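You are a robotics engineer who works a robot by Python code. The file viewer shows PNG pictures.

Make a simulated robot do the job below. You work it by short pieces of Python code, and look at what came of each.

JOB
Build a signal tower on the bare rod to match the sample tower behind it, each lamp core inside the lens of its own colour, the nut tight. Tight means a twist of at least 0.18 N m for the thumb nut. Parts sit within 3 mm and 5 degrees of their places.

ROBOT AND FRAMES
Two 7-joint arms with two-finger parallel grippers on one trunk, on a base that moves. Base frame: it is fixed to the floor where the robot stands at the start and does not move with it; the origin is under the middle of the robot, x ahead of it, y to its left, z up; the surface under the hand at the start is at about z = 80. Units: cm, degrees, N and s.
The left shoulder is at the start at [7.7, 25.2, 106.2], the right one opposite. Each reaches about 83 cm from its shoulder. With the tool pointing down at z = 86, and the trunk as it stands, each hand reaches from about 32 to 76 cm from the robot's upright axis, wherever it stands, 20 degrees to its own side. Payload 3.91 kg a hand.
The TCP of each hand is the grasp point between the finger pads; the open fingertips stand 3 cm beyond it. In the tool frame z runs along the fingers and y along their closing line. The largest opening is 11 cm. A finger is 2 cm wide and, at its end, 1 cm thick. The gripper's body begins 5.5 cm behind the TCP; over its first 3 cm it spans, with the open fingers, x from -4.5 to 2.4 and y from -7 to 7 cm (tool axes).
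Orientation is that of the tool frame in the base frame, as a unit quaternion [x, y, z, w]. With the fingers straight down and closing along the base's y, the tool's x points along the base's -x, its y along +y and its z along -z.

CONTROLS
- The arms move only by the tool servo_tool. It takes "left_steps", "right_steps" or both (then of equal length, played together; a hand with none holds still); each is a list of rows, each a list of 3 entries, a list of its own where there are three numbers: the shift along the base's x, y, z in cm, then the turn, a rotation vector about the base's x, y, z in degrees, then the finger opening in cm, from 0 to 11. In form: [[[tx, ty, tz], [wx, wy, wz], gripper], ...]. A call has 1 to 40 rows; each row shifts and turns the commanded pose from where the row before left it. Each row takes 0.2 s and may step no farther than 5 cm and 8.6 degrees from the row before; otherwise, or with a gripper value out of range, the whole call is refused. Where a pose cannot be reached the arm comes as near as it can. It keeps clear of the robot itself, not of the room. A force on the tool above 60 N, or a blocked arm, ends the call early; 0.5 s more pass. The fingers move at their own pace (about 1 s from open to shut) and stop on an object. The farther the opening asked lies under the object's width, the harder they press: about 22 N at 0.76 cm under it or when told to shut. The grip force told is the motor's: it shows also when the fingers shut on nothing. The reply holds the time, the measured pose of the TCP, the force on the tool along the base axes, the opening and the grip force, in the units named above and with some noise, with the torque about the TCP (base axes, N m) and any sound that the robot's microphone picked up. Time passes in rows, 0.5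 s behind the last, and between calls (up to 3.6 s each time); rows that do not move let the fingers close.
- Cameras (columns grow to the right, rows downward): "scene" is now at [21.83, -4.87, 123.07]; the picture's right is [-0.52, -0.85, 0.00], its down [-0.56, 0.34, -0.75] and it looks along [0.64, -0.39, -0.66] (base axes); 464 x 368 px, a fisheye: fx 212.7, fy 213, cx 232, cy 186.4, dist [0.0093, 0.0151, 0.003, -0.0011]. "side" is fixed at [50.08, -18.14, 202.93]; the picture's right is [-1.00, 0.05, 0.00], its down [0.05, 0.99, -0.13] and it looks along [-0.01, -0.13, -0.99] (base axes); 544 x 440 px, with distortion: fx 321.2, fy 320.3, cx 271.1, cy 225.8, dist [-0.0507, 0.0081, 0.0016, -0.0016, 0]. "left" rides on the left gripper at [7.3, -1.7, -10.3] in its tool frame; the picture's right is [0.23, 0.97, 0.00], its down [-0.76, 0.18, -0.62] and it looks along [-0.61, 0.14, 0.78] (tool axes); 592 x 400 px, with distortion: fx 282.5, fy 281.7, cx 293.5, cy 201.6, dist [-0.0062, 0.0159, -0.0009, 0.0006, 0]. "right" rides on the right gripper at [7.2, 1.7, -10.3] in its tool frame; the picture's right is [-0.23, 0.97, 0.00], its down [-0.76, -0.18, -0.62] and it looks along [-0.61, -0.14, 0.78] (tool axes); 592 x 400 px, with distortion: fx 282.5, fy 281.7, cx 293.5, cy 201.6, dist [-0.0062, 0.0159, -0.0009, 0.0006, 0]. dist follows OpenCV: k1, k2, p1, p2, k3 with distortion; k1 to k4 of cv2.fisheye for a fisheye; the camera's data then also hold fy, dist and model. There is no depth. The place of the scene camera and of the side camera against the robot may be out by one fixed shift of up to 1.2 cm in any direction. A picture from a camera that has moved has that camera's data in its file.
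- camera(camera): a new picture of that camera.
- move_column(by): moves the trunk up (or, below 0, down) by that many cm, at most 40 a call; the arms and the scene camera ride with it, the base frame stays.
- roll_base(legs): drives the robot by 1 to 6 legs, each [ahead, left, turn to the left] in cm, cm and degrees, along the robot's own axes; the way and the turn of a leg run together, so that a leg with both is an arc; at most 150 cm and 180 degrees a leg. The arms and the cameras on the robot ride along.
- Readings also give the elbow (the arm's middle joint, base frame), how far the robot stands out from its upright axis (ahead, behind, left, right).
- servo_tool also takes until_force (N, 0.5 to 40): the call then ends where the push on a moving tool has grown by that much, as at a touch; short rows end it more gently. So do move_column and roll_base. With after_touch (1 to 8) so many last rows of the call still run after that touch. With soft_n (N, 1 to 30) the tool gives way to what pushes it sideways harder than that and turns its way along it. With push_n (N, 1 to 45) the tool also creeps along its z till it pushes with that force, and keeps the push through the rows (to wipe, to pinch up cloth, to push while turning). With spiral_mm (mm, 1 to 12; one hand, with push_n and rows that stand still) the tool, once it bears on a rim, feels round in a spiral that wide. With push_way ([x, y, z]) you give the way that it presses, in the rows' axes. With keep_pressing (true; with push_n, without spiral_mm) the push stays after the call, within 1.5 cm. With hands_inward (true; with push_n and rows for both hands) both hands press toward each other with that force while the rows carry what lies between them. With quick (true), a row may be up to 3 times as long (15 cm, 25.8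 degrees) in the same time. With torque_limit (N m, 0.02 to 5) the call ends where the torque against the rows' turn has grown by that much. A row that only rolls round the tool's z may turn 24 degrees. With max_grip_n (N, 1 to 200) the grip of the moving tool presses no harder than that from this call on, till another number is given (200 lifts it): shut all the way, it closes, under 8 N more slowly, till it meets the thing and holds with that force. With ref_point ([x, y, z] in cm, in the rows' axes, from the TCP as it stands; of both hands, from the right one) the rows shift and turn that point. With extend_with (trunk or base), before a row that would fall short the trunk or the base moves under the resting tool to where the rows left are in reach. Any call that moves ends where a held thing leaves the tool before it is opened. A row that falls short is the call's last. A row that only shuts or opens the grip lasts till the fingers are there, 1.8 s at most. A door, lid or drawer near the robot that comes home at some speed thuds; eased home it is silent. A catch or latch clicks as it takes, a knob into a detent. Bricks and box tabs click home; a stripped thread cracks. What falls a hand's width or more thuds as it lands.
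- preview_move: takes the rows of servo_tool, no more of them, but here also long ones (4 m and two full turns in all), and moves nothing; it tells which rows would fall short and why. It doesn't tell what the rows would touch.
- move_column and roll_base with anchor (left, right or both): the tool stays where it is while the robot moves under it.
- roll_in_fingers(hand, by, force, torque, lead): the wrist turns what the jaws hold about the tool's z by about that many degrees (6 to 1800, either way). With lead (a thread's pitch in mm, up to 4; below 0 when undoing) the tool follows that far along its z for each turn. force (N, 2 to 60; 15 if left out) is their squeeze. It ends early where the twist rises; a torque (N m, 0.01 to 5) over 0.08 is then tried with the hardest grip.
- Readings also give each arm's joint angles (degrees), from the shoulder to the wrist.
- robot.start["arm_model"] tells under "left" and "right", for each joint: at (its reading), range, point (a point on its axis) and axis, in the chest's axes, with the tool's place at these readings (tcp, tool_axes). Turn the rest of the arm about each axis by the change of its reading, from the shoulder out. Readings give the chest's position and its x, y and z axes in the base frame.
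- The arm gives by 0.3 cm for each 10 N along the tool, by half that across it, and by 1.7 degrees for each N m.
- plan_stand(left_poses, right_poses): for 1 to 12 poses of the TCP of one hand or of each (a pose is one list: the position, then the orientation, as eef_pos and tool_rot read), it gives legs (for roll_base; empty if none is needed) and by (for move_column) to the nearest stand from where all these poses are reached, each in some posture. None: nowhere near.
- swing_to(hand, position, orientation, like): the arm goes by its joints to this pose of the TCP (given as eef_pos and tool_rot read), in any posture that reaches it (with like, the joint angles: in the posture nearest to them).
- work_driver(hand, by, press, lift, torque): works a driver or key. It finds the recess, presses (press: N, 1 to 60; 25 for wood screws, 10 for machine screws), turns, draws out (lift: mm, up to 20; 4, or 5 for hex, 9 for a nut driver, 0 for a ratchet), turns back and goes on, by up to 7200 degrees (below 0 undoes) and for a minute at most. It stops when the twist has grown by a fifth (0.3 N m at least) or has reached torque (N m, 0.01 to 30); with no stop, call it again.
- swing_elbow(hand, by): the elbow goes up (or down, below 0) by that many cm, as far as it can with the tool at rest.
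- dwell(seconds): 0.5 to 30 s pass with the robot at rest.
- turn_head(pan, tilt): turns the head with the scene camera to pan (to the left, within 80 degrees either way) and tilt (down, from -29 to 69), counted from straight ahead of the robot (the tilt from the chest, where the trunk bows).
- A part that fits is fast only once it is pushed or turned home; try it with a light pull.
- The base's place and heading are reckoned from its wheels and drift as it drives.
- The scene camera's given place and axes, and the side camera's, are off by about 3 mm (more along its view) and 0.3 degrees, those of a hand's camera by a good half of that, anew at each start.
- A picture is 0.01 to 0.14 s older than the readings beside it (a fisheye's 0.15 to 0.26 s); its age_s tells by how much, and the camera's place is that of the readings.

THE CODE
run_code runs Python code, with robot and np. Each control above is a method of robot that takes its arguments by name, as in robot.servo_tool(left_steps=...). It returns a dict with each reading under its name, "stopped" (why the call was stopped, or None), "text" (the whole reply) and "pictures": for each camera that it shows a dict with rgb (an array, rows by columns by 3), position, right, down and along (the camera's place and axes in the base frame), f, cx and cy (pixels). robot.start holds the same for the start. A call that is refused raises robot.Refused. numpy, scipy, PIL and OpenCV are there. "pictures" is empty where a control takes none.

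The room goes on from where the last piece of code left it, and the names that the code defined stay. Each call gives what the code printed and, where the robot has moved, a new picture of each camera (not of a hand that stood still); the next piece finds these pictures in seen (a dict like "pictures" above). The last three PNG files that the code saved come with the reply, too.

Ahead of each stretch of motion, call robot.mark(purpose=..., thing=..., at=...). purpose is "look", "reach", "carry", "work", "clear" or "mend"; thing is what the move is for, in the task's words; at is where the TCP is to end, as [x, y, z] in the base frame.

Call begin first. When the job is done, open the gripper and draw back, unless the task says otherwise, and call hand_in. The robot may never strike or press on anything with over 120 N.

Request:
begin()

```text
The code runs in /workdir/runs/start0.
t: 0.0
left_eef_pos: [47.51, 23.75, 106.69]
left_tool_rot: [-0.001, 1.0, 0.0, 0.0]
left_contact_force: [-1.0, -0.9, 0.3]
left_torque: [-0.02, 0.0, -0.02]
left_finger_gap: 11.01
left_grasp_force: 0.0
left_joint angles: [132.8, 45.3, -69.4, 103.6, 105.1, -115.2, 63.0]
left_elbow: [32.47, 47.17, 112.15]
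right_eef_pos: [42.98, -58.08, 104.3]
right_tool_rot: [-0.001, 1.0, 0.001, 0.0]
right_contact_force: [-0.4, -0.1, 0.1]
right_torque: [-0.01, -0.01, -0.03]
right_finger_gap: 10.99
right_grasp_force: 0.1
right_joint angles: [24.2, 112.6, 12.9, 85.5, 112.1, -95.6, 0.7]
right_elbow: [12.35, -55.72, 118.97]
trunk travel left (down, up): [-32.5, 18.9]
robot x, y, heading: [-0.3, 0.13, 0.1]
stands out: [52.5, 31.1, 54.5, 65.1]
chest position: [5.97, 0.07, 107.27]
chest axes: [[0.8457, 0.0, -0.5337], [0.0, 1.0, 0.0], [0.5337, 0.0, 0.8457]]
head pan, tilt: [-31.5, 41.1]
at 0 s; pictures: scene, right, left, side
```

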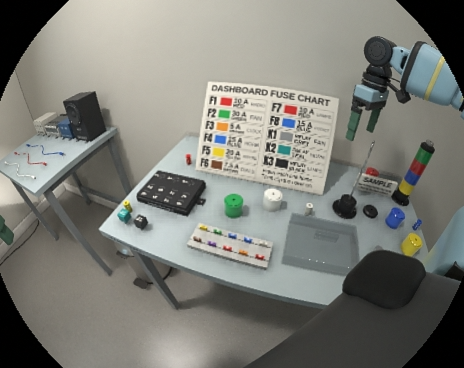

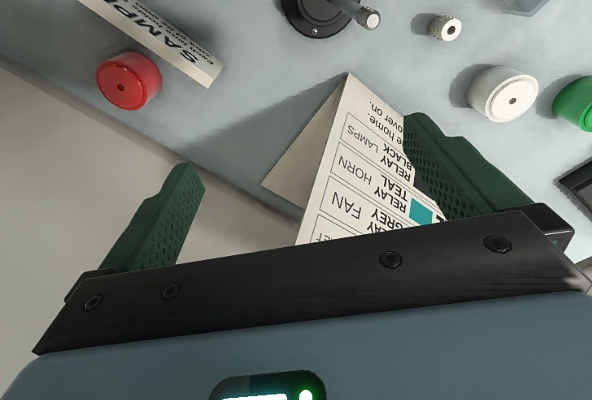

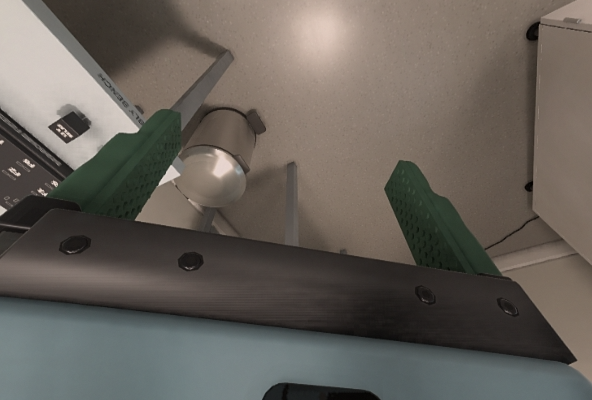

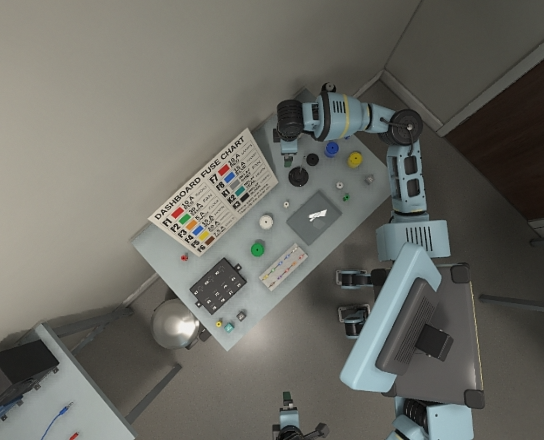

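```python
from PIL import Image
import cv2, os
print(robot.start.keys())
P=robot.start['pictures']
for k,v in P.items():
    print(k,{a:(b if a!='rgb' else b.shape) for a,b in v.items()})
def crop(p,box,s,name):
    im=Image.fromarray(p['rgb'] if isinstance(p,dict) else p).crop(box)
    im=im.resize((im.width*s,im.height*s),Image.BICUBIC); im.save(name); return name
crop(P['scene'],(200,110,464,290),5,'a.png')
crop(P['side'],(230,80,410,270),6,'b.png')
crop(P['right'],(0,0,592,250),2,'c.png')
print(robot.start['arm_model'])
```

```text
dict_keys(['stopped', 'text', 't', 'left_eef_pos', 'left_tool_rot', 'left_contact_force', 'left_torque', 'left_finger_gap', 'left_grasp_force', 'left_joint angles', 'left_elbow', 'right_eef_pos', 'right_tool_rot', 'right_contact_force', 'right_torque', 'right_finger_gap', 'right_grasp_force', 'right_joint angles', 'right_elbow', 'trunk travel left (down, up)', 'robot x, y, heading', 'stands out', 'chest position', 'chest axes', 'head pan, tilt', 'pictures', 'arm_model'])
scene {'position': array([ 21.83,  -4.87, 123.07]), 'right': array([-0.5221, -0.8529,  0.    ]), 'down': array([-0.5603,  0.343 , -0.754 ]), 'along': array([ 0.643 , -0.3937, -0.6569]), 'f': 212.7, 'cx': 232.0, 'cy': 186.4, 'fy': 213.0, 'dist': array([ 0.0093,  0.0151,  0.003 , -0.0011]), 'model': 'fisheye', 'age_s': 0.215, 'rgb': (368, 464, 3)}
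right {'position': array([ 35.6 , -56.22, 114.62]), 'right': array([0.2275, 0.9737, 0.0018]), 'down': array([ 0.7619, -0.1791,  0.6225]), 'along': array([ 0.6065, -0.1403, -0.7826]), 'f': 282.5, 'cx': 293.5, 'cy': 201.6, 'fy': 281.7, 'dist': array([-0.0062,  0.0159, -0.0009,  0.0006,  0.    ]), 'model': 'radial', 'age_s': 0.028, 'rgb': (400, 592, 3)}
left {'position': array([ 40.26,  21.96, 116.9 ]), 'right': array([-0.2273,  0.9739,  0.0012]), 'down': array([0.7614, 0.1769, 0.6236]), 'along': array([ 0.6071,  0.1426, -0.7818]), 'f': 282.5, 'cx': 293.5, 'cy': 201.6, 'fy': 281.7, 'dist': array([-0.0062,  0.0159, -0.0009,  0.0006,  0.    ]), 'model': 'radial', 'age_s': 0.039, 'rgb': (400, 592, 3)}
side {'position': array([ 50.08, -18.14, 202.93]), 'right': array([-0.9986,  0.0533,  0.    ]), 'down': array([ 0.0529,  0.9896, -0.1334]), 'along': array([-0.0071, -0.1332, -0.9911]), 'f': 321.2, 'cx': 271.1, 'cy': 225.8, 'fy': 320.3, 'dist': array([-0.0507,  0.0081,  0.0016, -0.0016,  0.    ]), 'model': 'radial', 'age_s': 0.037, 'rgb': (440, 544, 3)}
{'left': {'at': [132.82, 45.33, -69.36, 103.57, 105.07, -115.17, 63.0], 'range': [[-66.0, 170.0], [-23.0, 147.0], [-147.0, 147.0], [2.0, 144.0], [-164.0, 164.0], [-115.0, 115.0], [-172.0, 172.0]], 'point': [[2.0, 18.2, 0.0], [2.0, 25.2, 0.0], [7.15, 32.3, 4.77], [19.91, 46.89, 18.04], [22.77, 40.58, 25.62], [25.29, 23.73, 37.71], [28.23, 23.73, 33.06]], 'axis': [[0.0, -1.0, 0.0], [-0.6797, 0.0, 0.7335], [-0.5157, -0.7112, -0.4778], [0.8199, -0.2478, -0.516], [-0.1206, 0.8064, -0.5789], [-0.7535, -0.454, -0.4755], [-0.5336, -0.0001, 0.8457]], 'slides': [False, False, False, False, False, False, False], 'tcp': [35.43, 23.73, 21.64], 'tool_axes': [[-0.8457, 0.0, -0.5336], [0.0, 1.0, 0.0001], [0.5336, 0.0001, -0.8457]]}, 'right': {'at':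 [24.23, 112.64, 12.9, 85.45, 112.12, -95.62, 0.72], 'range': [[-66.0, 170.0], [-23.0, 147.0], [-147.0, 147.0], [2.0, 144.0], [-164.0, 164.0], [-115.0, 115.0], [-172.0, 172.0]], 'point': [[2.0, -18.2, 0.0], [2.0, -25.2, 0.0], [0.42, -34.41, 3.51], [-0.84, -55.66, 13.45], [6.25, -58.31, 20.39], [22.74, -58.05, 33.22], [25.67, -58.05, 28.56]], 'axis': [[0.0, -1.0, 0.0], [-0.9119, 0.0, -0.4103], [-0.158, -0.9229, 0.3511], [-0.5727, 0.3753, 0.7288], [0.7893, 0.0125, 0.6139], [0.0106, -0.9999, 0.0067], [0.5336, 0.0, -0.8458]], 'slides': [False, False, False, False, False, False, False], 'tcp': [32.88, -58.05, 17.15], 'tool_axes': [[-0.8458, 0.0, -0.5336], [0.0, 1.0, 0.0], [0.5336, 0.0, -0.8458]]}}
at 0 s; pictures: a.png, b.png, c.png
```

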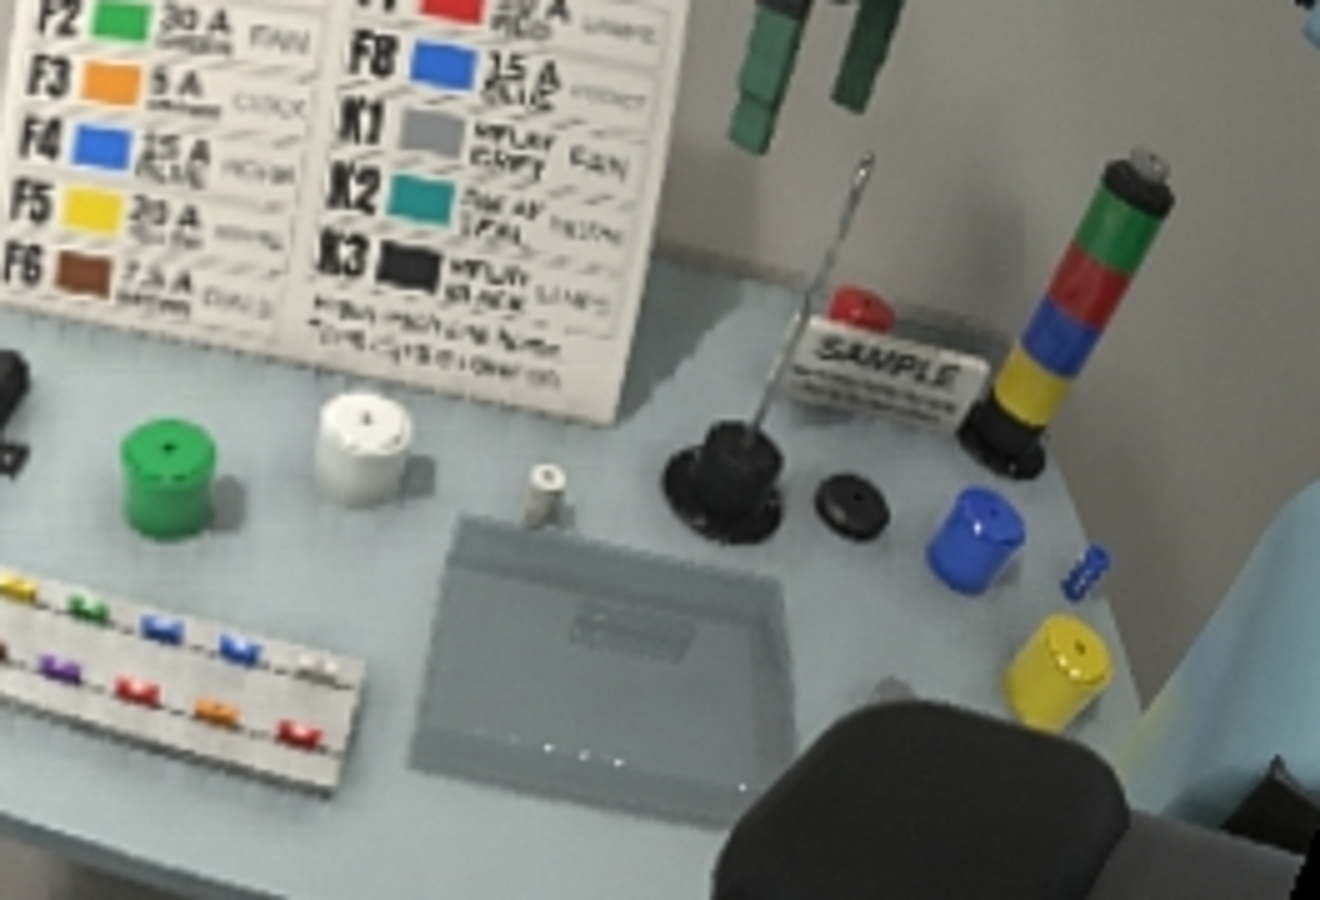

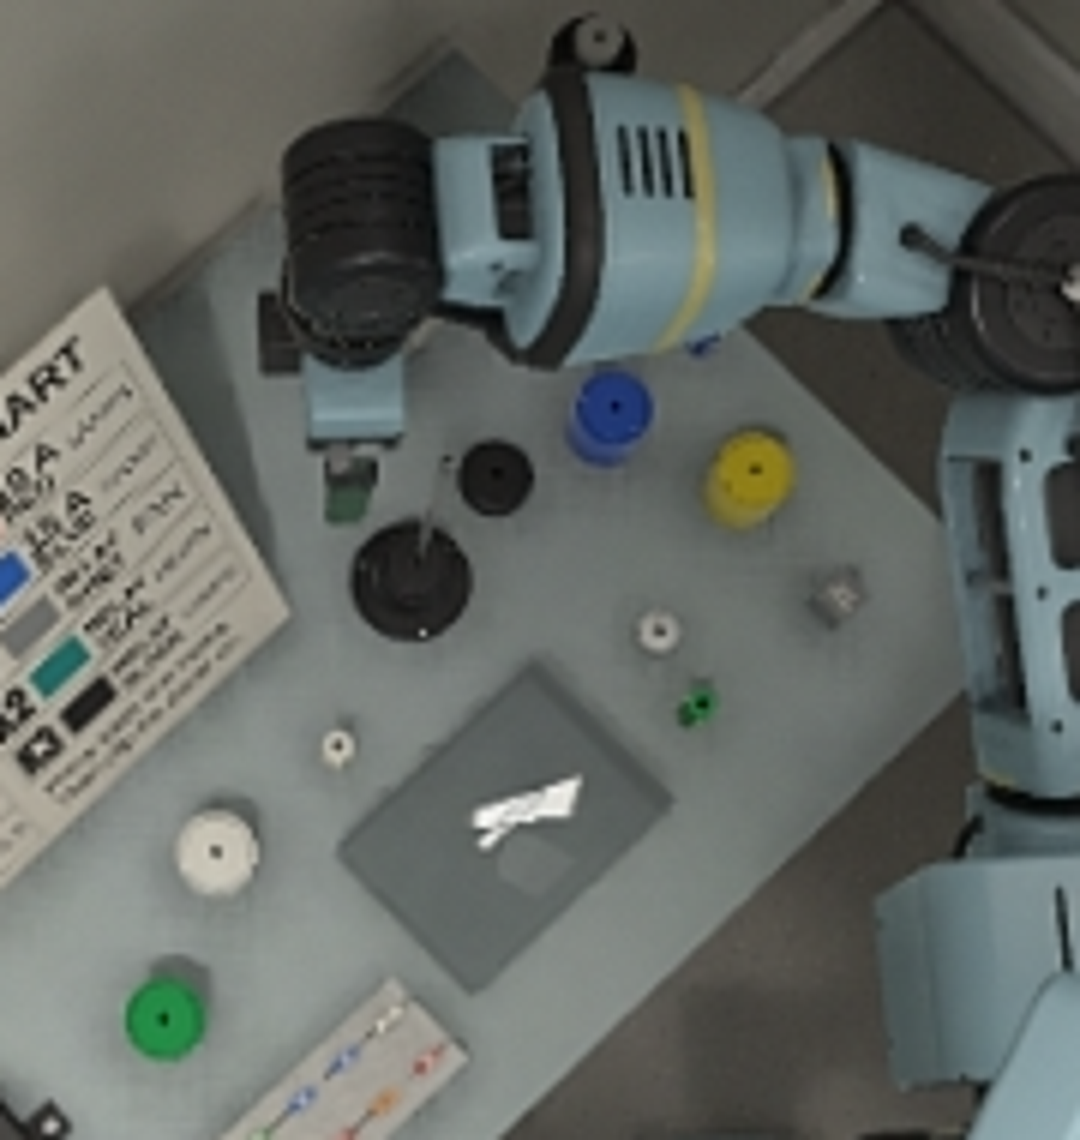

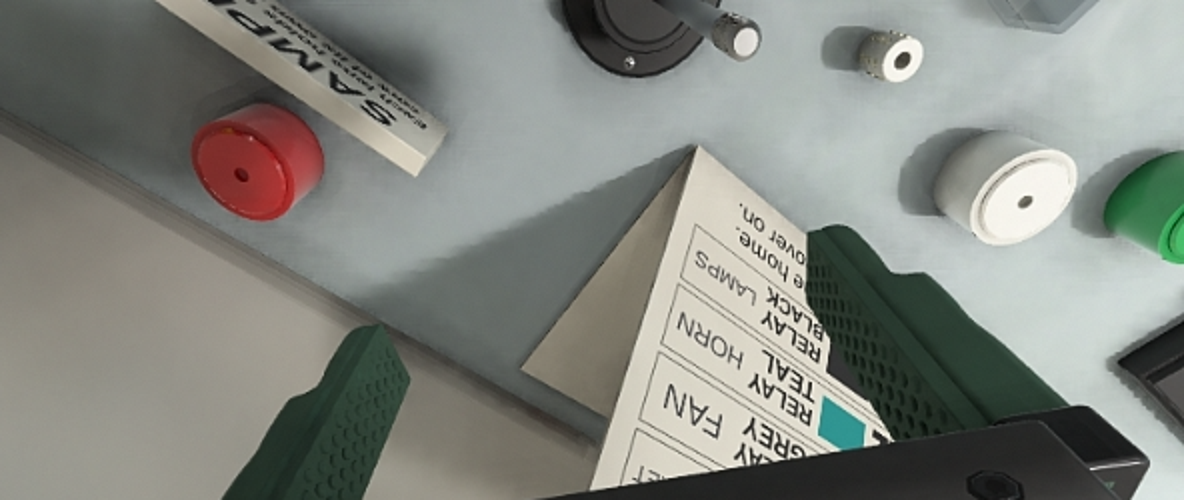

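```python
crop(P['scene'],(90,120,290,290),6,'a.png')
crop(P['side'],(120,200,320,360),6,'b.png')
crop(P['side'],(290,130,400,240),10,'c.png')
```

```text
at 0 s; pictures: a.png, b.png, c.png
```

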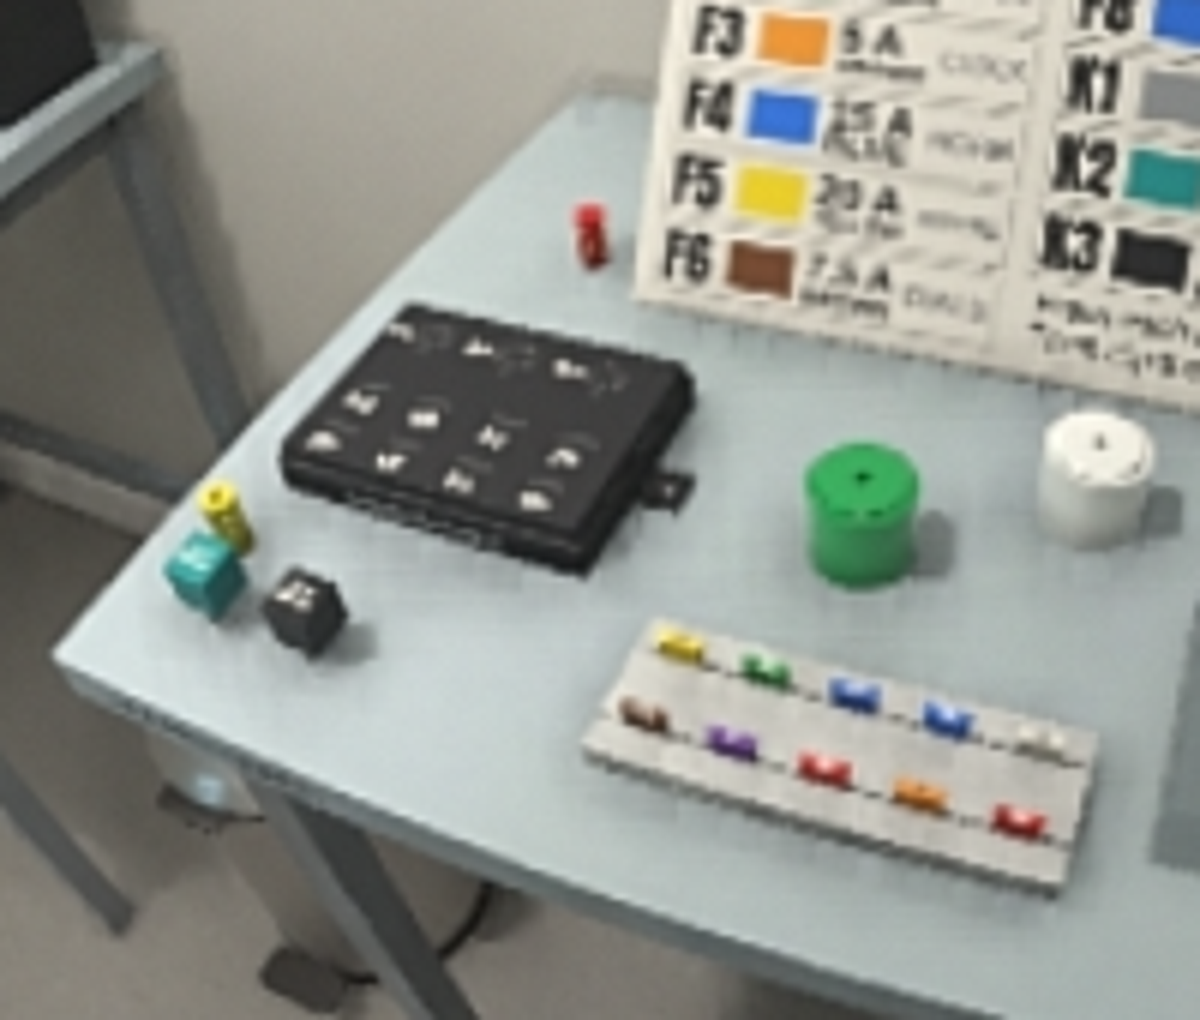

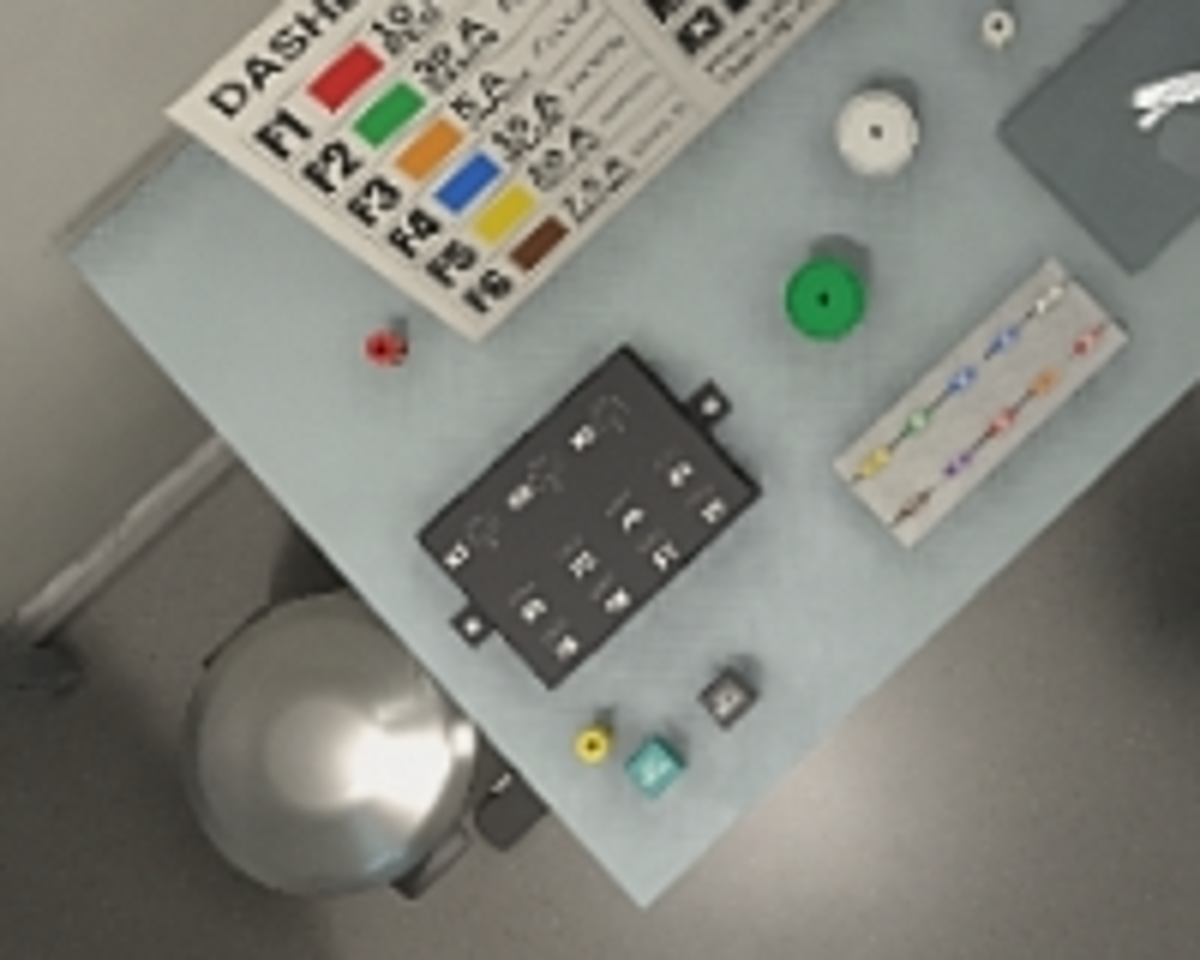

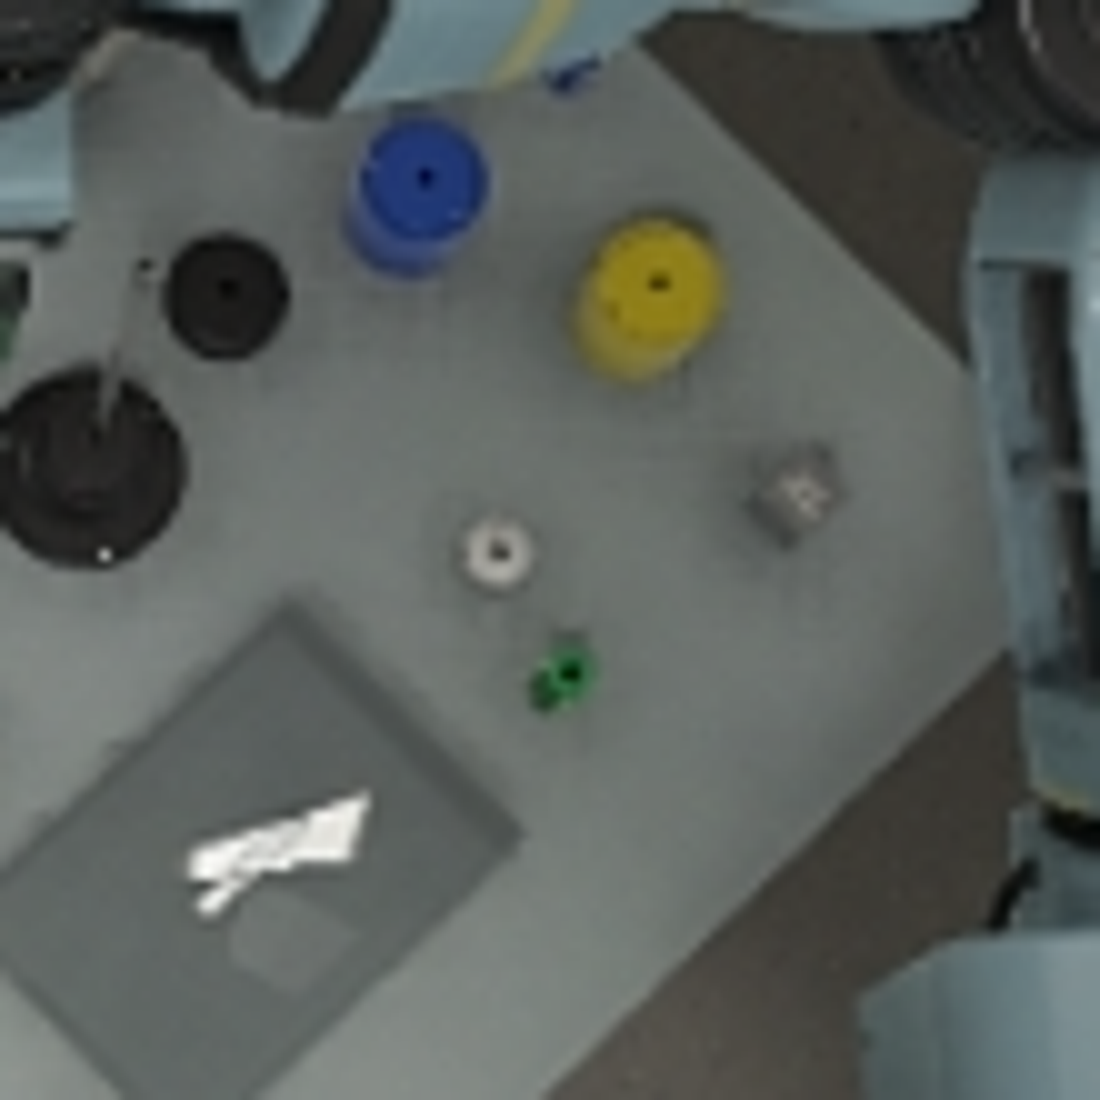

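```python
from scipy.spatial.transform import Rotation as Rot
from scipy.optimize import least_squares
np.set_printoptions(precision=2,suppress=True,linewidth=160)
def Kof(p): return np.array([[p['f'],0,p['cx']],[0,p.get('fy',p['f']),p['cy']],[0,0,1.]])
def Rof(p): return np.array([p['right'],p['down'],p['along']]).T
def ray(p,uv):
    pt=np.array([[uv]],float)
    if p.get('model')=='fisheye': n=cv2.fisheye.undistortPoints(pt,Kof(p),np.array(p['dist'],float))
    else: n=cv2.undistortPoints(pt,Kof(p),np.array(p['dist'],float))
    d=Rof(p)@np.array([n[0,0,0],n[0,0,1],1]); return np.array(p['position'],float),d/np.linalg.norm(d)
def proj(p,X):
    X=np.atleast_2d(np.array(X,float)); c=(X-p['position'])@Rof(p)
    if p.get('model')=='fisheye': u,_=cv2.fisheye.projectPoints(c.reshape(-1,1,3),np.zeros(3),np.zeros(3),Kof(p),np.array(p['dist'],float))
    else: u,_=cv2.projectPoints(c,np.zeros(3),np.zeros(3),Kof(p),np.array(p['dist'],float))
    return u.reshape(-1,2)
def onz(p,uv,z):
    o,d=ray(p,uv); return o+d*(z-o[2])/d[2]
def tri(*obs):
    A=np.zeros((3,3));b=np.zeros(3);rs=[ray(p,uv) for p,uv in obs]
    for o,d in rs:
        M=np.eye(3)-np.outer(d,d);A+=M;b+=M@o
    X=np.linalg.solve(A,b)
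    return X,[round(float(np.linalg.norm(np.cross(X-o,d))),2) for o,d in rs]
def un(box,s,xy): return (box[0]+(xy[0]+.5)/s-.5, box[1]+(xy[1]+.5)/s-.5)
S,T,R_=P['scene'],P['side'],P['right']
sa=lambda x,y:un((200,110),5,(x,y)); sb=lambda x,y:un((90,120),6,(x,y))
ta=lambda x,y:un((230,80),6,(x,y)); tb=lambda x,y:un((120,200),6,(x,y)); tc=lambda x,y:un((290,130),10,(x,y))
rc=lambda x,y:un((0,0),2,(x,y))
print('green lens',tri((S,sa(169,447)),(T,ta(163,1019))))
print('white lens',tri((S,sa(366,417)),(T,ta(215,851))),tri((S,sa(366,417)),(R_,rc(1025,201))),tri((T,ta(215,851)),(R_,rc(1025,201))))
print('white core',tri((S,sa(548,476)),(T,ta(338,746))),tri((S,sa(548,476)),(R_,rc(902,60))))
print('rod top',tri((S,sa(868,157)),(T,tc(146,268))),tri((S,sa(868,157)),(R_,rc(746,41))))
print('cap',tri((S,sa(856,497)),(T,tc(228,288))))
print('blue lens',tri((S,sa(993,511)),(T,tc(426,177))))
print('yellow lens',tri((S,sa(1080,649)),(T,tc(658,282))))
print('red lens',tri((S,sa(864,301)),(R_,rc(241,175))))
print('sample top',tri((S,sa(1151,158)),(T,ta(598,37))))
print('red core',tri((S,sb(590,210)),(T,tb(381,348))))
print('yellow core',tri((S,sb(216,495)),(T,tb(592,745))))
print('blue core',onz(S,sa(1098,555),84))
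print('green core',onz(T,tc(571,672),84))
print('nut',onz(T,tc(499,551),81.5))
print('relay',onz(T,tc(800,495),83))
print('table corner',tri((S,sb(55,655)),(T,tb(645,907))))
print('table back-left corner',onz(T,tb(65,255),80))
print('table front right', onz(T,ta(960,690),80), onz(T,ta(940,520),80), onz(T,ta(745,325),80), onz(T,ta(450,45),80))
print('chart', tri((S,sa(612,422)),(T,ta(288,615))), tri((S,sb(637,295)),(T,tb(478,340))), tri((S,(339,94)),(T,ta(104,289))), tri((S,(207.5,82)),(T,tb(167,108))))
```

```text
green lens (array([ 54.96, -25.55,  84.75]), [0.02, 0.02])
white lens (array([ 51.28, -35.75,  84.8 ]), [0.04, 0.04]) (array([ 51.19, -35.88,  84.5 ]), [0.27, 0.27]) (array([ 51.17, -35.82,  84.13]), [0.11, 0.11])
white core (array([ 43.2 , -42.21,  83.67]), [0.03, 0.03]) (array([ 43.13, -42.46,  83.37]), [0.24, 0.24])
rod top (array([ 37.54, -53.61, 103.4 ]), [0.07, 0.07]) (array([ 37.5 , -53.8 , 103.27]), [0.17, 0.17])
cap (array([ 31.58, -60.48,  81.4 ]), [0.08, 0.08])
blue lens (array([ 24.12, -63.37,  84.89]), [0.07, 0.07])
yellow lens (array([ 15.25, -58.91,  84.45]), [0.05, 0.05])
red lens (array([ 40.45, -75.19,  84.9 ]), [0.32, 0.32])
sample top (array([ 27.33, -77.99, 103.7 ]), [0.05, 0.05])
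red core (array([ 82.35, -24.01,  83.99]), [0.01, 0.01])
yellow core (array([70.17,  0.55, 83.79]), [0.01, 0.01])
blue core [ 17.11 -68.36  84.  ]
green core [ 19.96 -43.76  84.  ]
nut [ 21.72 -49.26  81.5 ]
relay [ 10.16 -50.54  83.  ]
table corner (array([67.85, 10.97, 80.27]), [0.03, 0.03])
table back-left corner [103.82 -31.24  80.  ]
table front right [  1.78 -44.65  80.  ] [  1.86 -56.32  80.  ] [ 13.67 -70.63  80.  ] [ 32.16 -92.16  80.  ]
chart (array([ 45.67, -51.72,  80.97]), [0.09, 0.09]) (array([ 76.98, -24.33,  81.1 ]), [0.01, 0.01]) (array([ 55.21, -62.23, 108.28]), [0.07, 0.07]) (array([ 87.05, -35.49, 106.6 ]), [0.19, 0.19])
at 0 s; pictures: none, as the robot has not moved
```

```python
U=np.array([0.765,0.644,0]);V=np.array([0.644,-0.765,0])
def rect(p,z,u0,u1,v0,v1,s=10,name='a.png',grid=True):
    us=np.arange(u1,u0,-1/s);vs=np.arange(v1,v0,-1/s)
    uu,vv=np.meshgrid(us,vs)
    X=uu[...,None]*U+vv[...,None]*V+np.array([0,0,z])
    m=proj(p,X.reshape(-1,3)).reshape(len(vs),len(us),2).astype(np.float32)
    im=cv2.remap(p['rgb'],m[...,0],m[...,1],cv2.INTER_CUBIC)
    if grid:
        for u in range(int(np.ceil(u0/10))*10,int(u1)+1,10):
            x=int((u1-u)*s); cv2.line(im,(x,0),(x,12),(255,255,0),1); cv2.putText(im,str(u),(x+2,24),0,.45,(255,255,0),1)
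            for v in range(int(np.ceil(v0/10))*10,int(v1)+1,10):
                y=int((v1-v)*s); cv2.drawMarker(im,(x,y),(255,0,255),0,6,1)
        for v in range(int(np.ceil(v0/10))*10,int(v1)+1,10):
            y=int((v1-v)*s); cv2.putText(im,str(v),(2,y),0,.45,(255,255,0),1)
    Image.fromarray(im).save(name)
rect(T,81,-50,70,-20,100,9,'a.png')
crop(P['scene'],(320,20,464,160),7,'b.png')
crop(P['side'],(240,230,544,440),4,'c.png')
for n,uv,z in [('corner',(381,75),0),('wall2',(544,250),0),('wheelR',(336,278),10),('wheelL',(338,320),10),('baseback',(483,330),30)]:
    X=onz(T,uv,z);print(n,X,X@U,X@V)
```

```text
corner [ -33.46 -147.38    0.  ] -120.5080746630085 91.1961664761713
wall2 [-129.42  -20.11    0.  ] -111.9577168381884 -67.96928836569262
wheelR [ 11.79 -10.64  10.  ] 2.161203103899397 15.732679699491882
wheelL [12.46 13.81 10.  ] 18.42112306883145 -2.539443359119423
baseback [-61.43  20.79  30.  ] -33.610598710578095 -55.464594136356396
at 0 s; pictures: a.png, b.png, c.png
```

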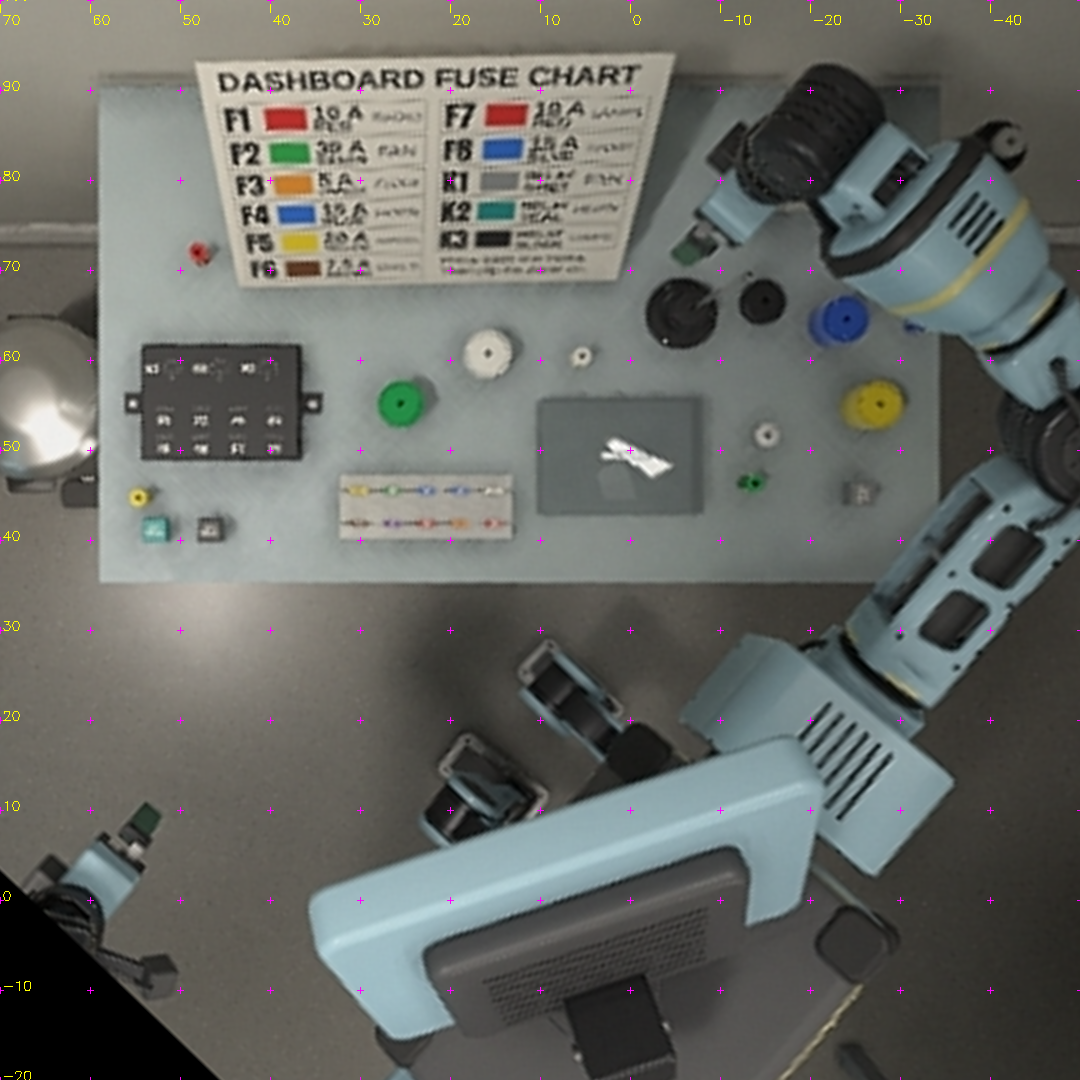

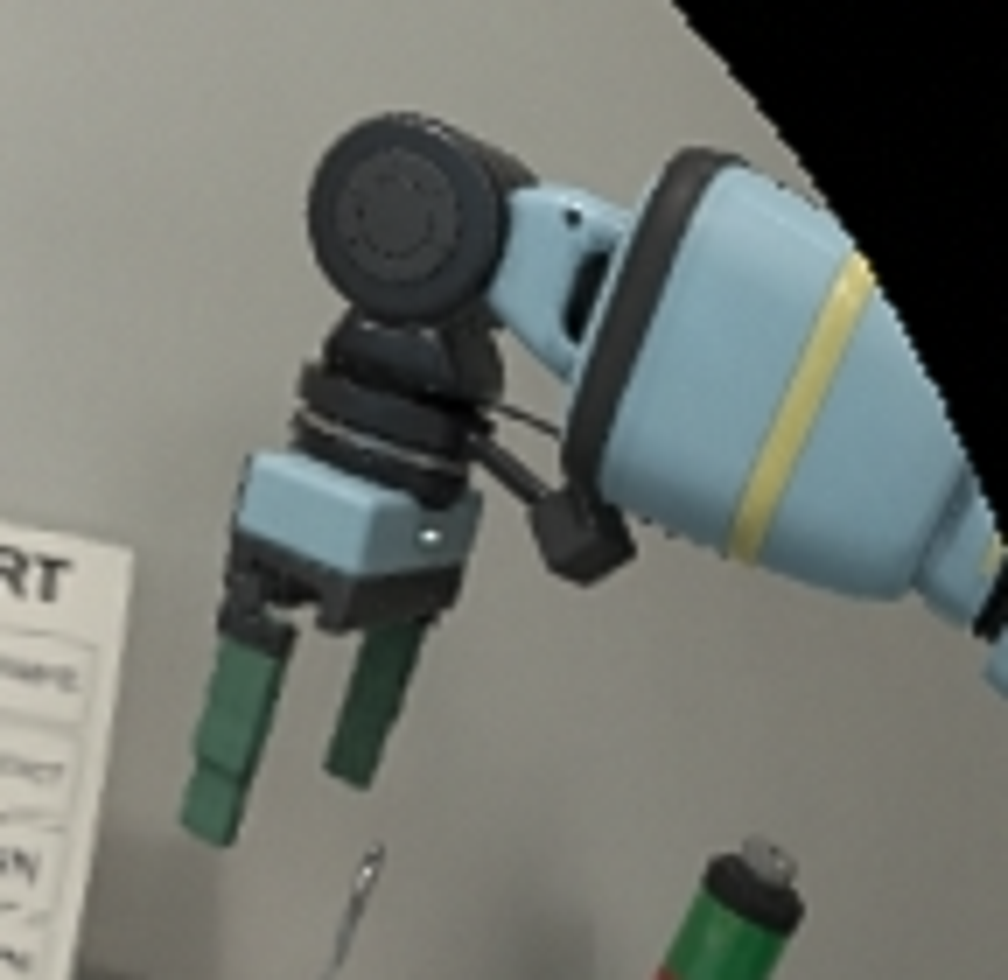

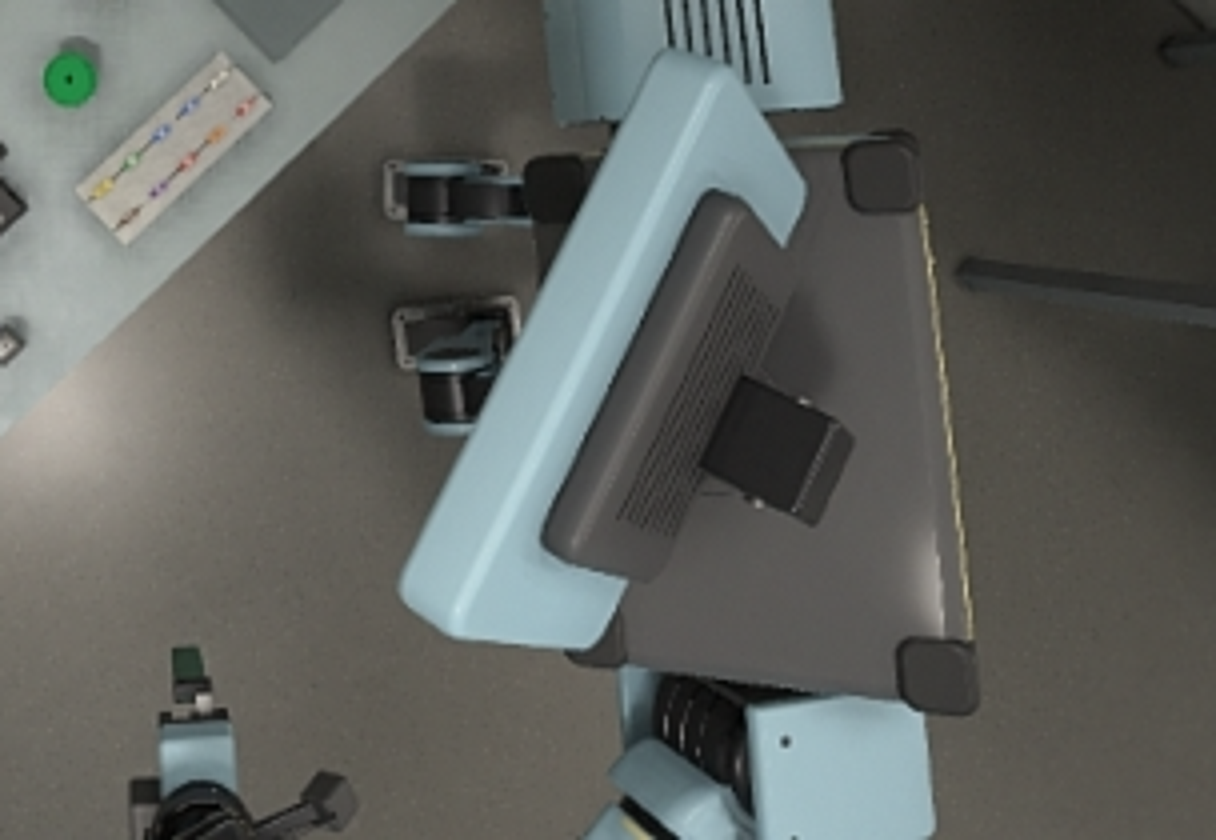

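```python
AM=robot.start['arm_model']
def fk_chest(h,q):
    m=AM[h];R=np.eye(3);t=np.zeros(3);pts=[];axs=[]
    for i in range(7):
        a=np.array(m['axis'][i]);a/=np.linalg.norm(a);p=np.array(m['point'][i])
        pts.append(R@p+t);axs.append(R@a)
        Ri=Rot.from_rotvec(a*np.radians(q[i]-m['at'][i])).as_matrix()
        t=R@(p-Ri@p)+t;R=R@Ri
    return R@np.array(m['tcp'])+t,R@np.array(m['tool_axes']).T,np.array(pts),np.array(axs)
def chest_of(r): return np.array(r['chest position']),np.array(r['chest axes']).T
def fk(h,q,ch):
    p,R,pts,axs=fk_chest(h,q);c,C=ch
    return C@p+c,C@R,pts@C.T+c,axs@C.T
ch0=chest_of(robot.start)
for h in('left','right'):
    p,R,pts,axs=fk(h,robot.start[h+'_joint angles'],ch0);print(h,p,'\n',R,'\n',pts)
# camera cube
p,R,_,_=fk('right',robot.start['right_joint angles'],ch0)
for xy in [(582,535),(635,545),(585,585),(545,560),(530,515),(620,505),(470,440),(400,215)]:
    o,d=ray(S,un((320,20),7,xy)); 
    yy=-58.08+1.9; X=o+d*(yy-o[1])/d[1]; print(xy,R.T@(X-np.array(robot.start['right_eef_pos'])))
pl=np.array(robot.start['left_eef_pos']);Rl=Rot.from_quat(robot.start['left_tool_rot']).as_matrix()
for xy in [(330,798),(357,795),(325,772),(305,790),(345,822),(130,800),(160,740),(235,740)]:
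    print(xy,Rl.T@(onz(T,un((240,230),4,xy),118.5)-pl))
# sign
crop(P['scene'],(345,150,425,230),12,'a.png')
crop(P['right'],(60,0,260,130),6,'b.png')
crop(P['right'],(270,0,480,60),6,'c.png')
```

```text
left [ 47.46  23.78 106.62] 
 [[-1.  0. -0.]
 [ 0.  1.  0.]
 [ 0.  0. -1.]] 
 [[  7.66  18.27 106.2 ]
 [  7.66  25.27 106.2 ]
 [ 14.57  32.37 107.49]
 [ 32.45  46.95 111.89]
 [ 38.91  40.63 116.77]
 [ 47.49  23.76 125.63]
 [ 47.48  23.77 120.12]]
right [ 42.93 -57.97 104.17] 
 [[-1. -0. -0.]
 [-0.  1.  0.]
 [ 0.  0. -1.]] 
 [[  7.66 -18.13 106.2 ]
 [  7.66 -25.13 106.2 ]
 [  8.2  -34.34 110.01]
 [ 12.44 -55.6  119.07]
 [ 22.15 -58.24 121.14]
 [ 42.94 -57.97 123.18]
 [ 42.93 -57.97 117.67]]
(582, 535) [  7.86   1.91 -11.37]
(635, 545) [  9.61   1.91 -11.78]
(585, 585) [ 8.46  1.91 -9.92]
(545, 560) [  6.93   1.91 -10.12]
(530, 515) [  6.     1.91 -11.28]
(620, 505) [  8.75   1.91 -12.75]
(470, 440) [  3.32   1.91 -12.84]
(400, 215) [ -0.85   1.9  -19.27]
(330, 798) [  8.04  -1.49 -11.81]
(357, 795) [  9.74  -1.55 -11.81]
(325, 772) [  7.83  -3.06 -11.81]
(305, 790) [  6.52  -2.07 -11.81]
(345, 822) [  8.88   0.01 -11.81]
(130, 800) [ -4.38  -2.13 -11.81]
(160, 740) [ -2.33  -5.62 -11.81]
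(235, 740) [  2.34  -5.33 -11.81]
at 0 s; pictures: a.png, b.png, c.png
```

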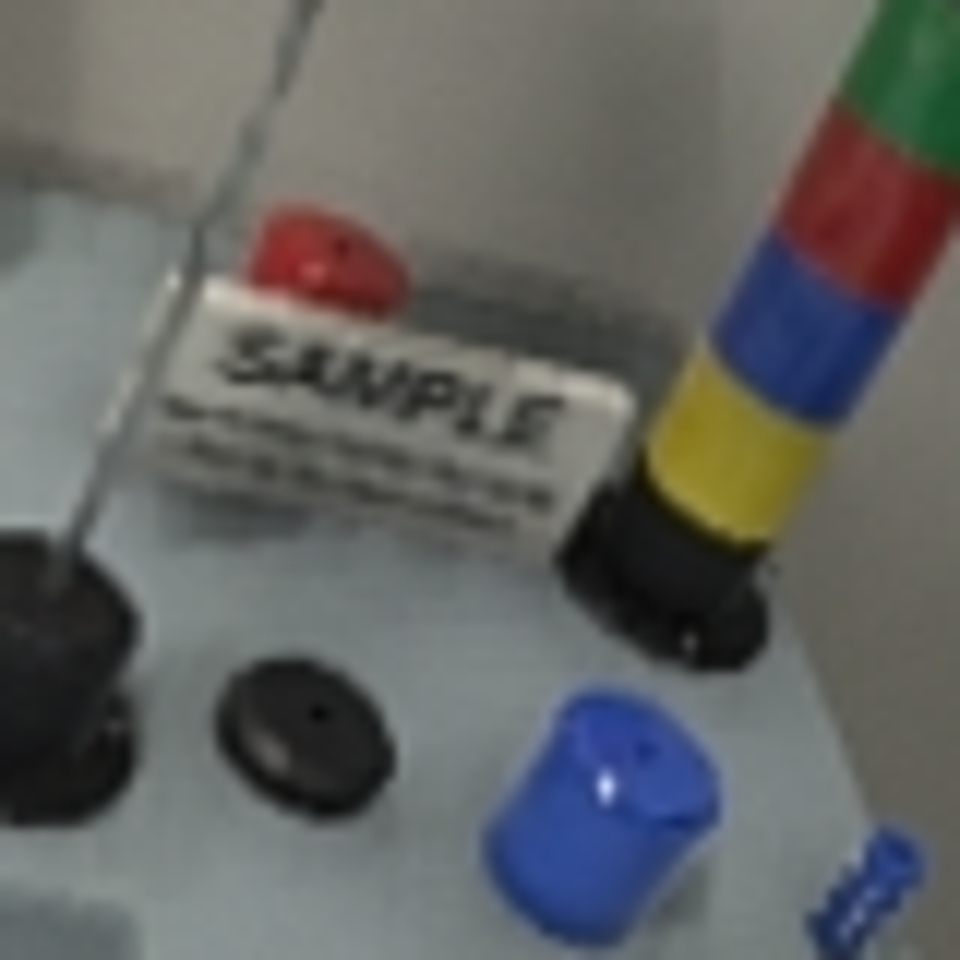

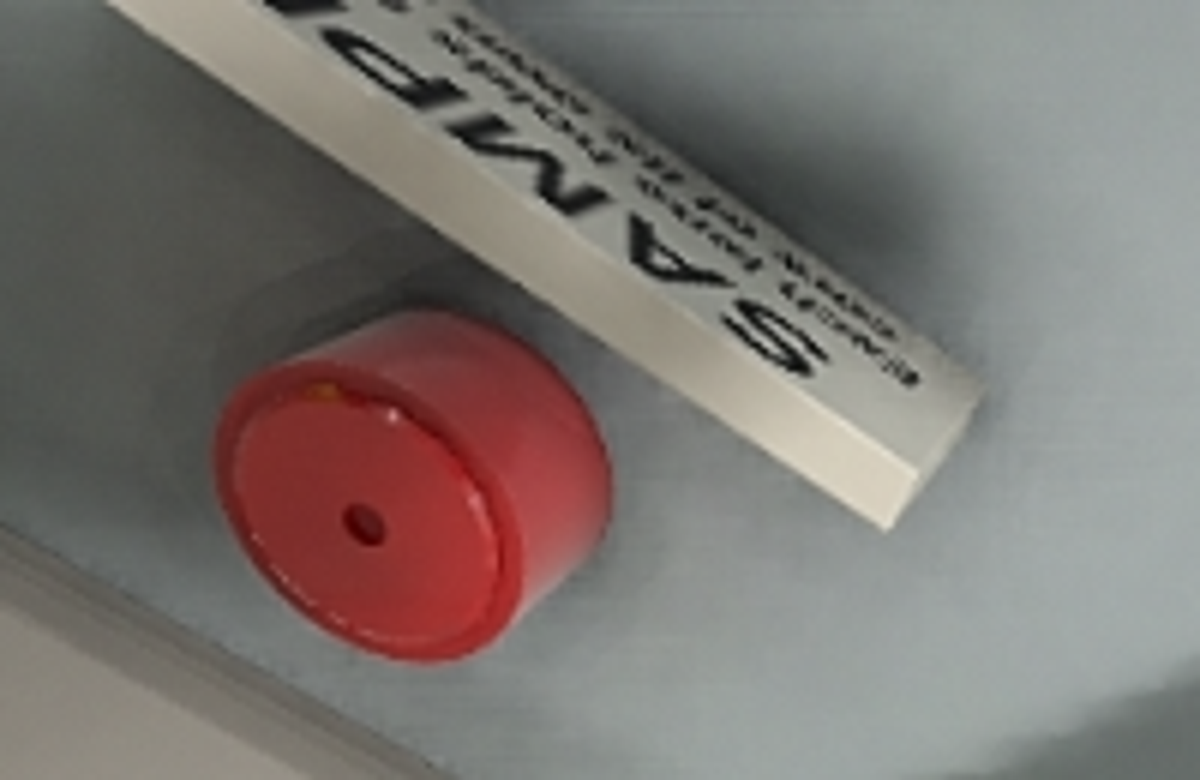

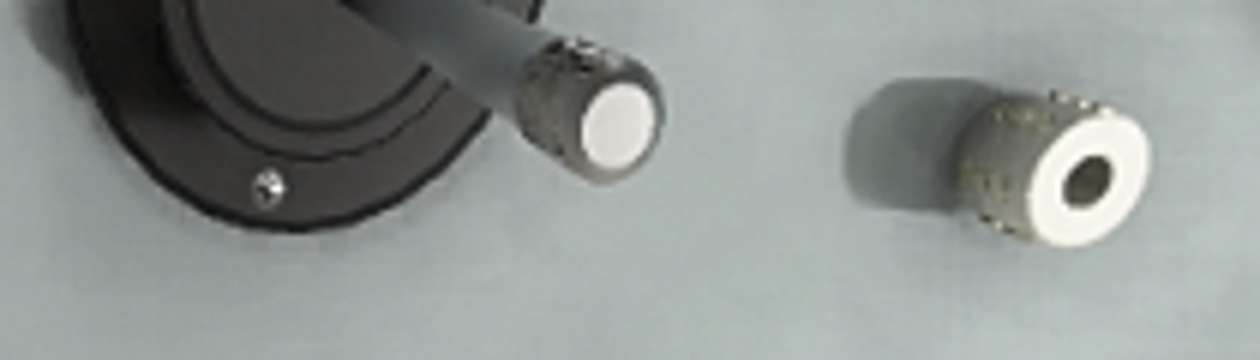

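```python
def circ(p,pts,z):
    X=np.array([onz(p,q,z)[:2] for q in pts])
    A=np.c_[2*X,np.ones(len(X))];s=np.linalg.lstsq(A,(X**2).sum(1),rcond=None)[0]
    r=np.sqrt(s[2]+s[0]**2+s[1]**2);return s[:2],round(2*r,2)
cb=lambda L:[un((60,0),6,x) for x in L]; cc=lambda L:[un((270,0),6,x) for x in L]
print('tip flat',circ(R_,cc([(581,130),(622,81),(656,118),(612,169)]),103.3))
print('tip body',circ(R_,cc([(665,120),(600,184),(635,62),(645,162)]),103.15))
print('core out',circ(R_,cc([(1027,195),(1105,112),(1150,160),(1070,247)]),83.6))
print('core hole',circ(R_,cc([(1063,185),(1092,155),(1113,176),(1085,205)]),83.6))
print('lens hole',circ(R_,cb([(343,520),(360,503),(385,530),(368,546)]),84.6))
print('lens spigot',circ(R_,cb([(233,470),(320,393),(497,550),(420,642)]),84.6))
print('lens out',circ(R_,cb([(213,460),(523,560),(430,662),(260,580)]),84.3))
print('lens bottom',circ(R_,cb([(420,310),(560,370),(613,480)]),80.1))
sg=lambda x,y:un((345,150),12,(x,y))
X,e=tri((S,sg(185,280)),(R_,cb([(918,472)])[0]));print('sign top left',X,e,X@U,X@V)
for q in [(985,390)]:
    X=onz(R_,cb([q])[0],80.1);print(X@U,X@V)
for q in [(885,530),(918,472)]:
    X=onz(R_,cb([q])[0],85.5);print(X@U,X@V)
X=onz(S,sg(630,395),85.5);print(X@U,X@V)
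# sample heights
def zon(p,uv,xy):
    o,d=ray(p,uv);t=((np.array(xy)-o[:2])@d[:2])/(d[:2]@d[:2]);return o+d*t
c=np.array([27.33,-77.99]);n=(S['position'][:2]-c);n/=np.linalg.norm(n)
for q in [(690,522),(760,408),(825,285),(895,155)]: print(zon(S,sg(*q),c+n*2.45))
```

```text
tip flat (array([ 37.34, -53.86]), np.float64(0.42))
tip body (array([ 37.34, -53.86]), np.float64(0.59))
core out (array([ 42.84, -42.63]), np.float64(1.81))
core hole (array([ 42.83, -42.63]), np.float64(0.71))
lens hole (array([ 40.18, -75.47]), np.float64(0.69))
lens spigot (array([ 40.17, -75.38]), np.float64(4.13))
lens out (array([ 40.21, -75.52]), np.float64(4.95))
lens bottom (array([ 40.16, -75.37]), np.float64(4.86))
sign top left [ 41.3  -65.17  86.77] [0.22, 0.22] -10.375297451633692 76.45125307879711
-10.610126180069498 76.76673851005353
-10.666708906605908 77.98156561166387
-10.643388987677755 76.82365845210451
-25.91391883188784 78.5651380036395
[ 27.19 -75.54  83.97]
[ 27.12 -75.55  88.23]
[ 27.23 -75.54  92.41]
[ 27.22 -75.54  96.65]
at 0 s; pictures: none, as the robot has not moved
```

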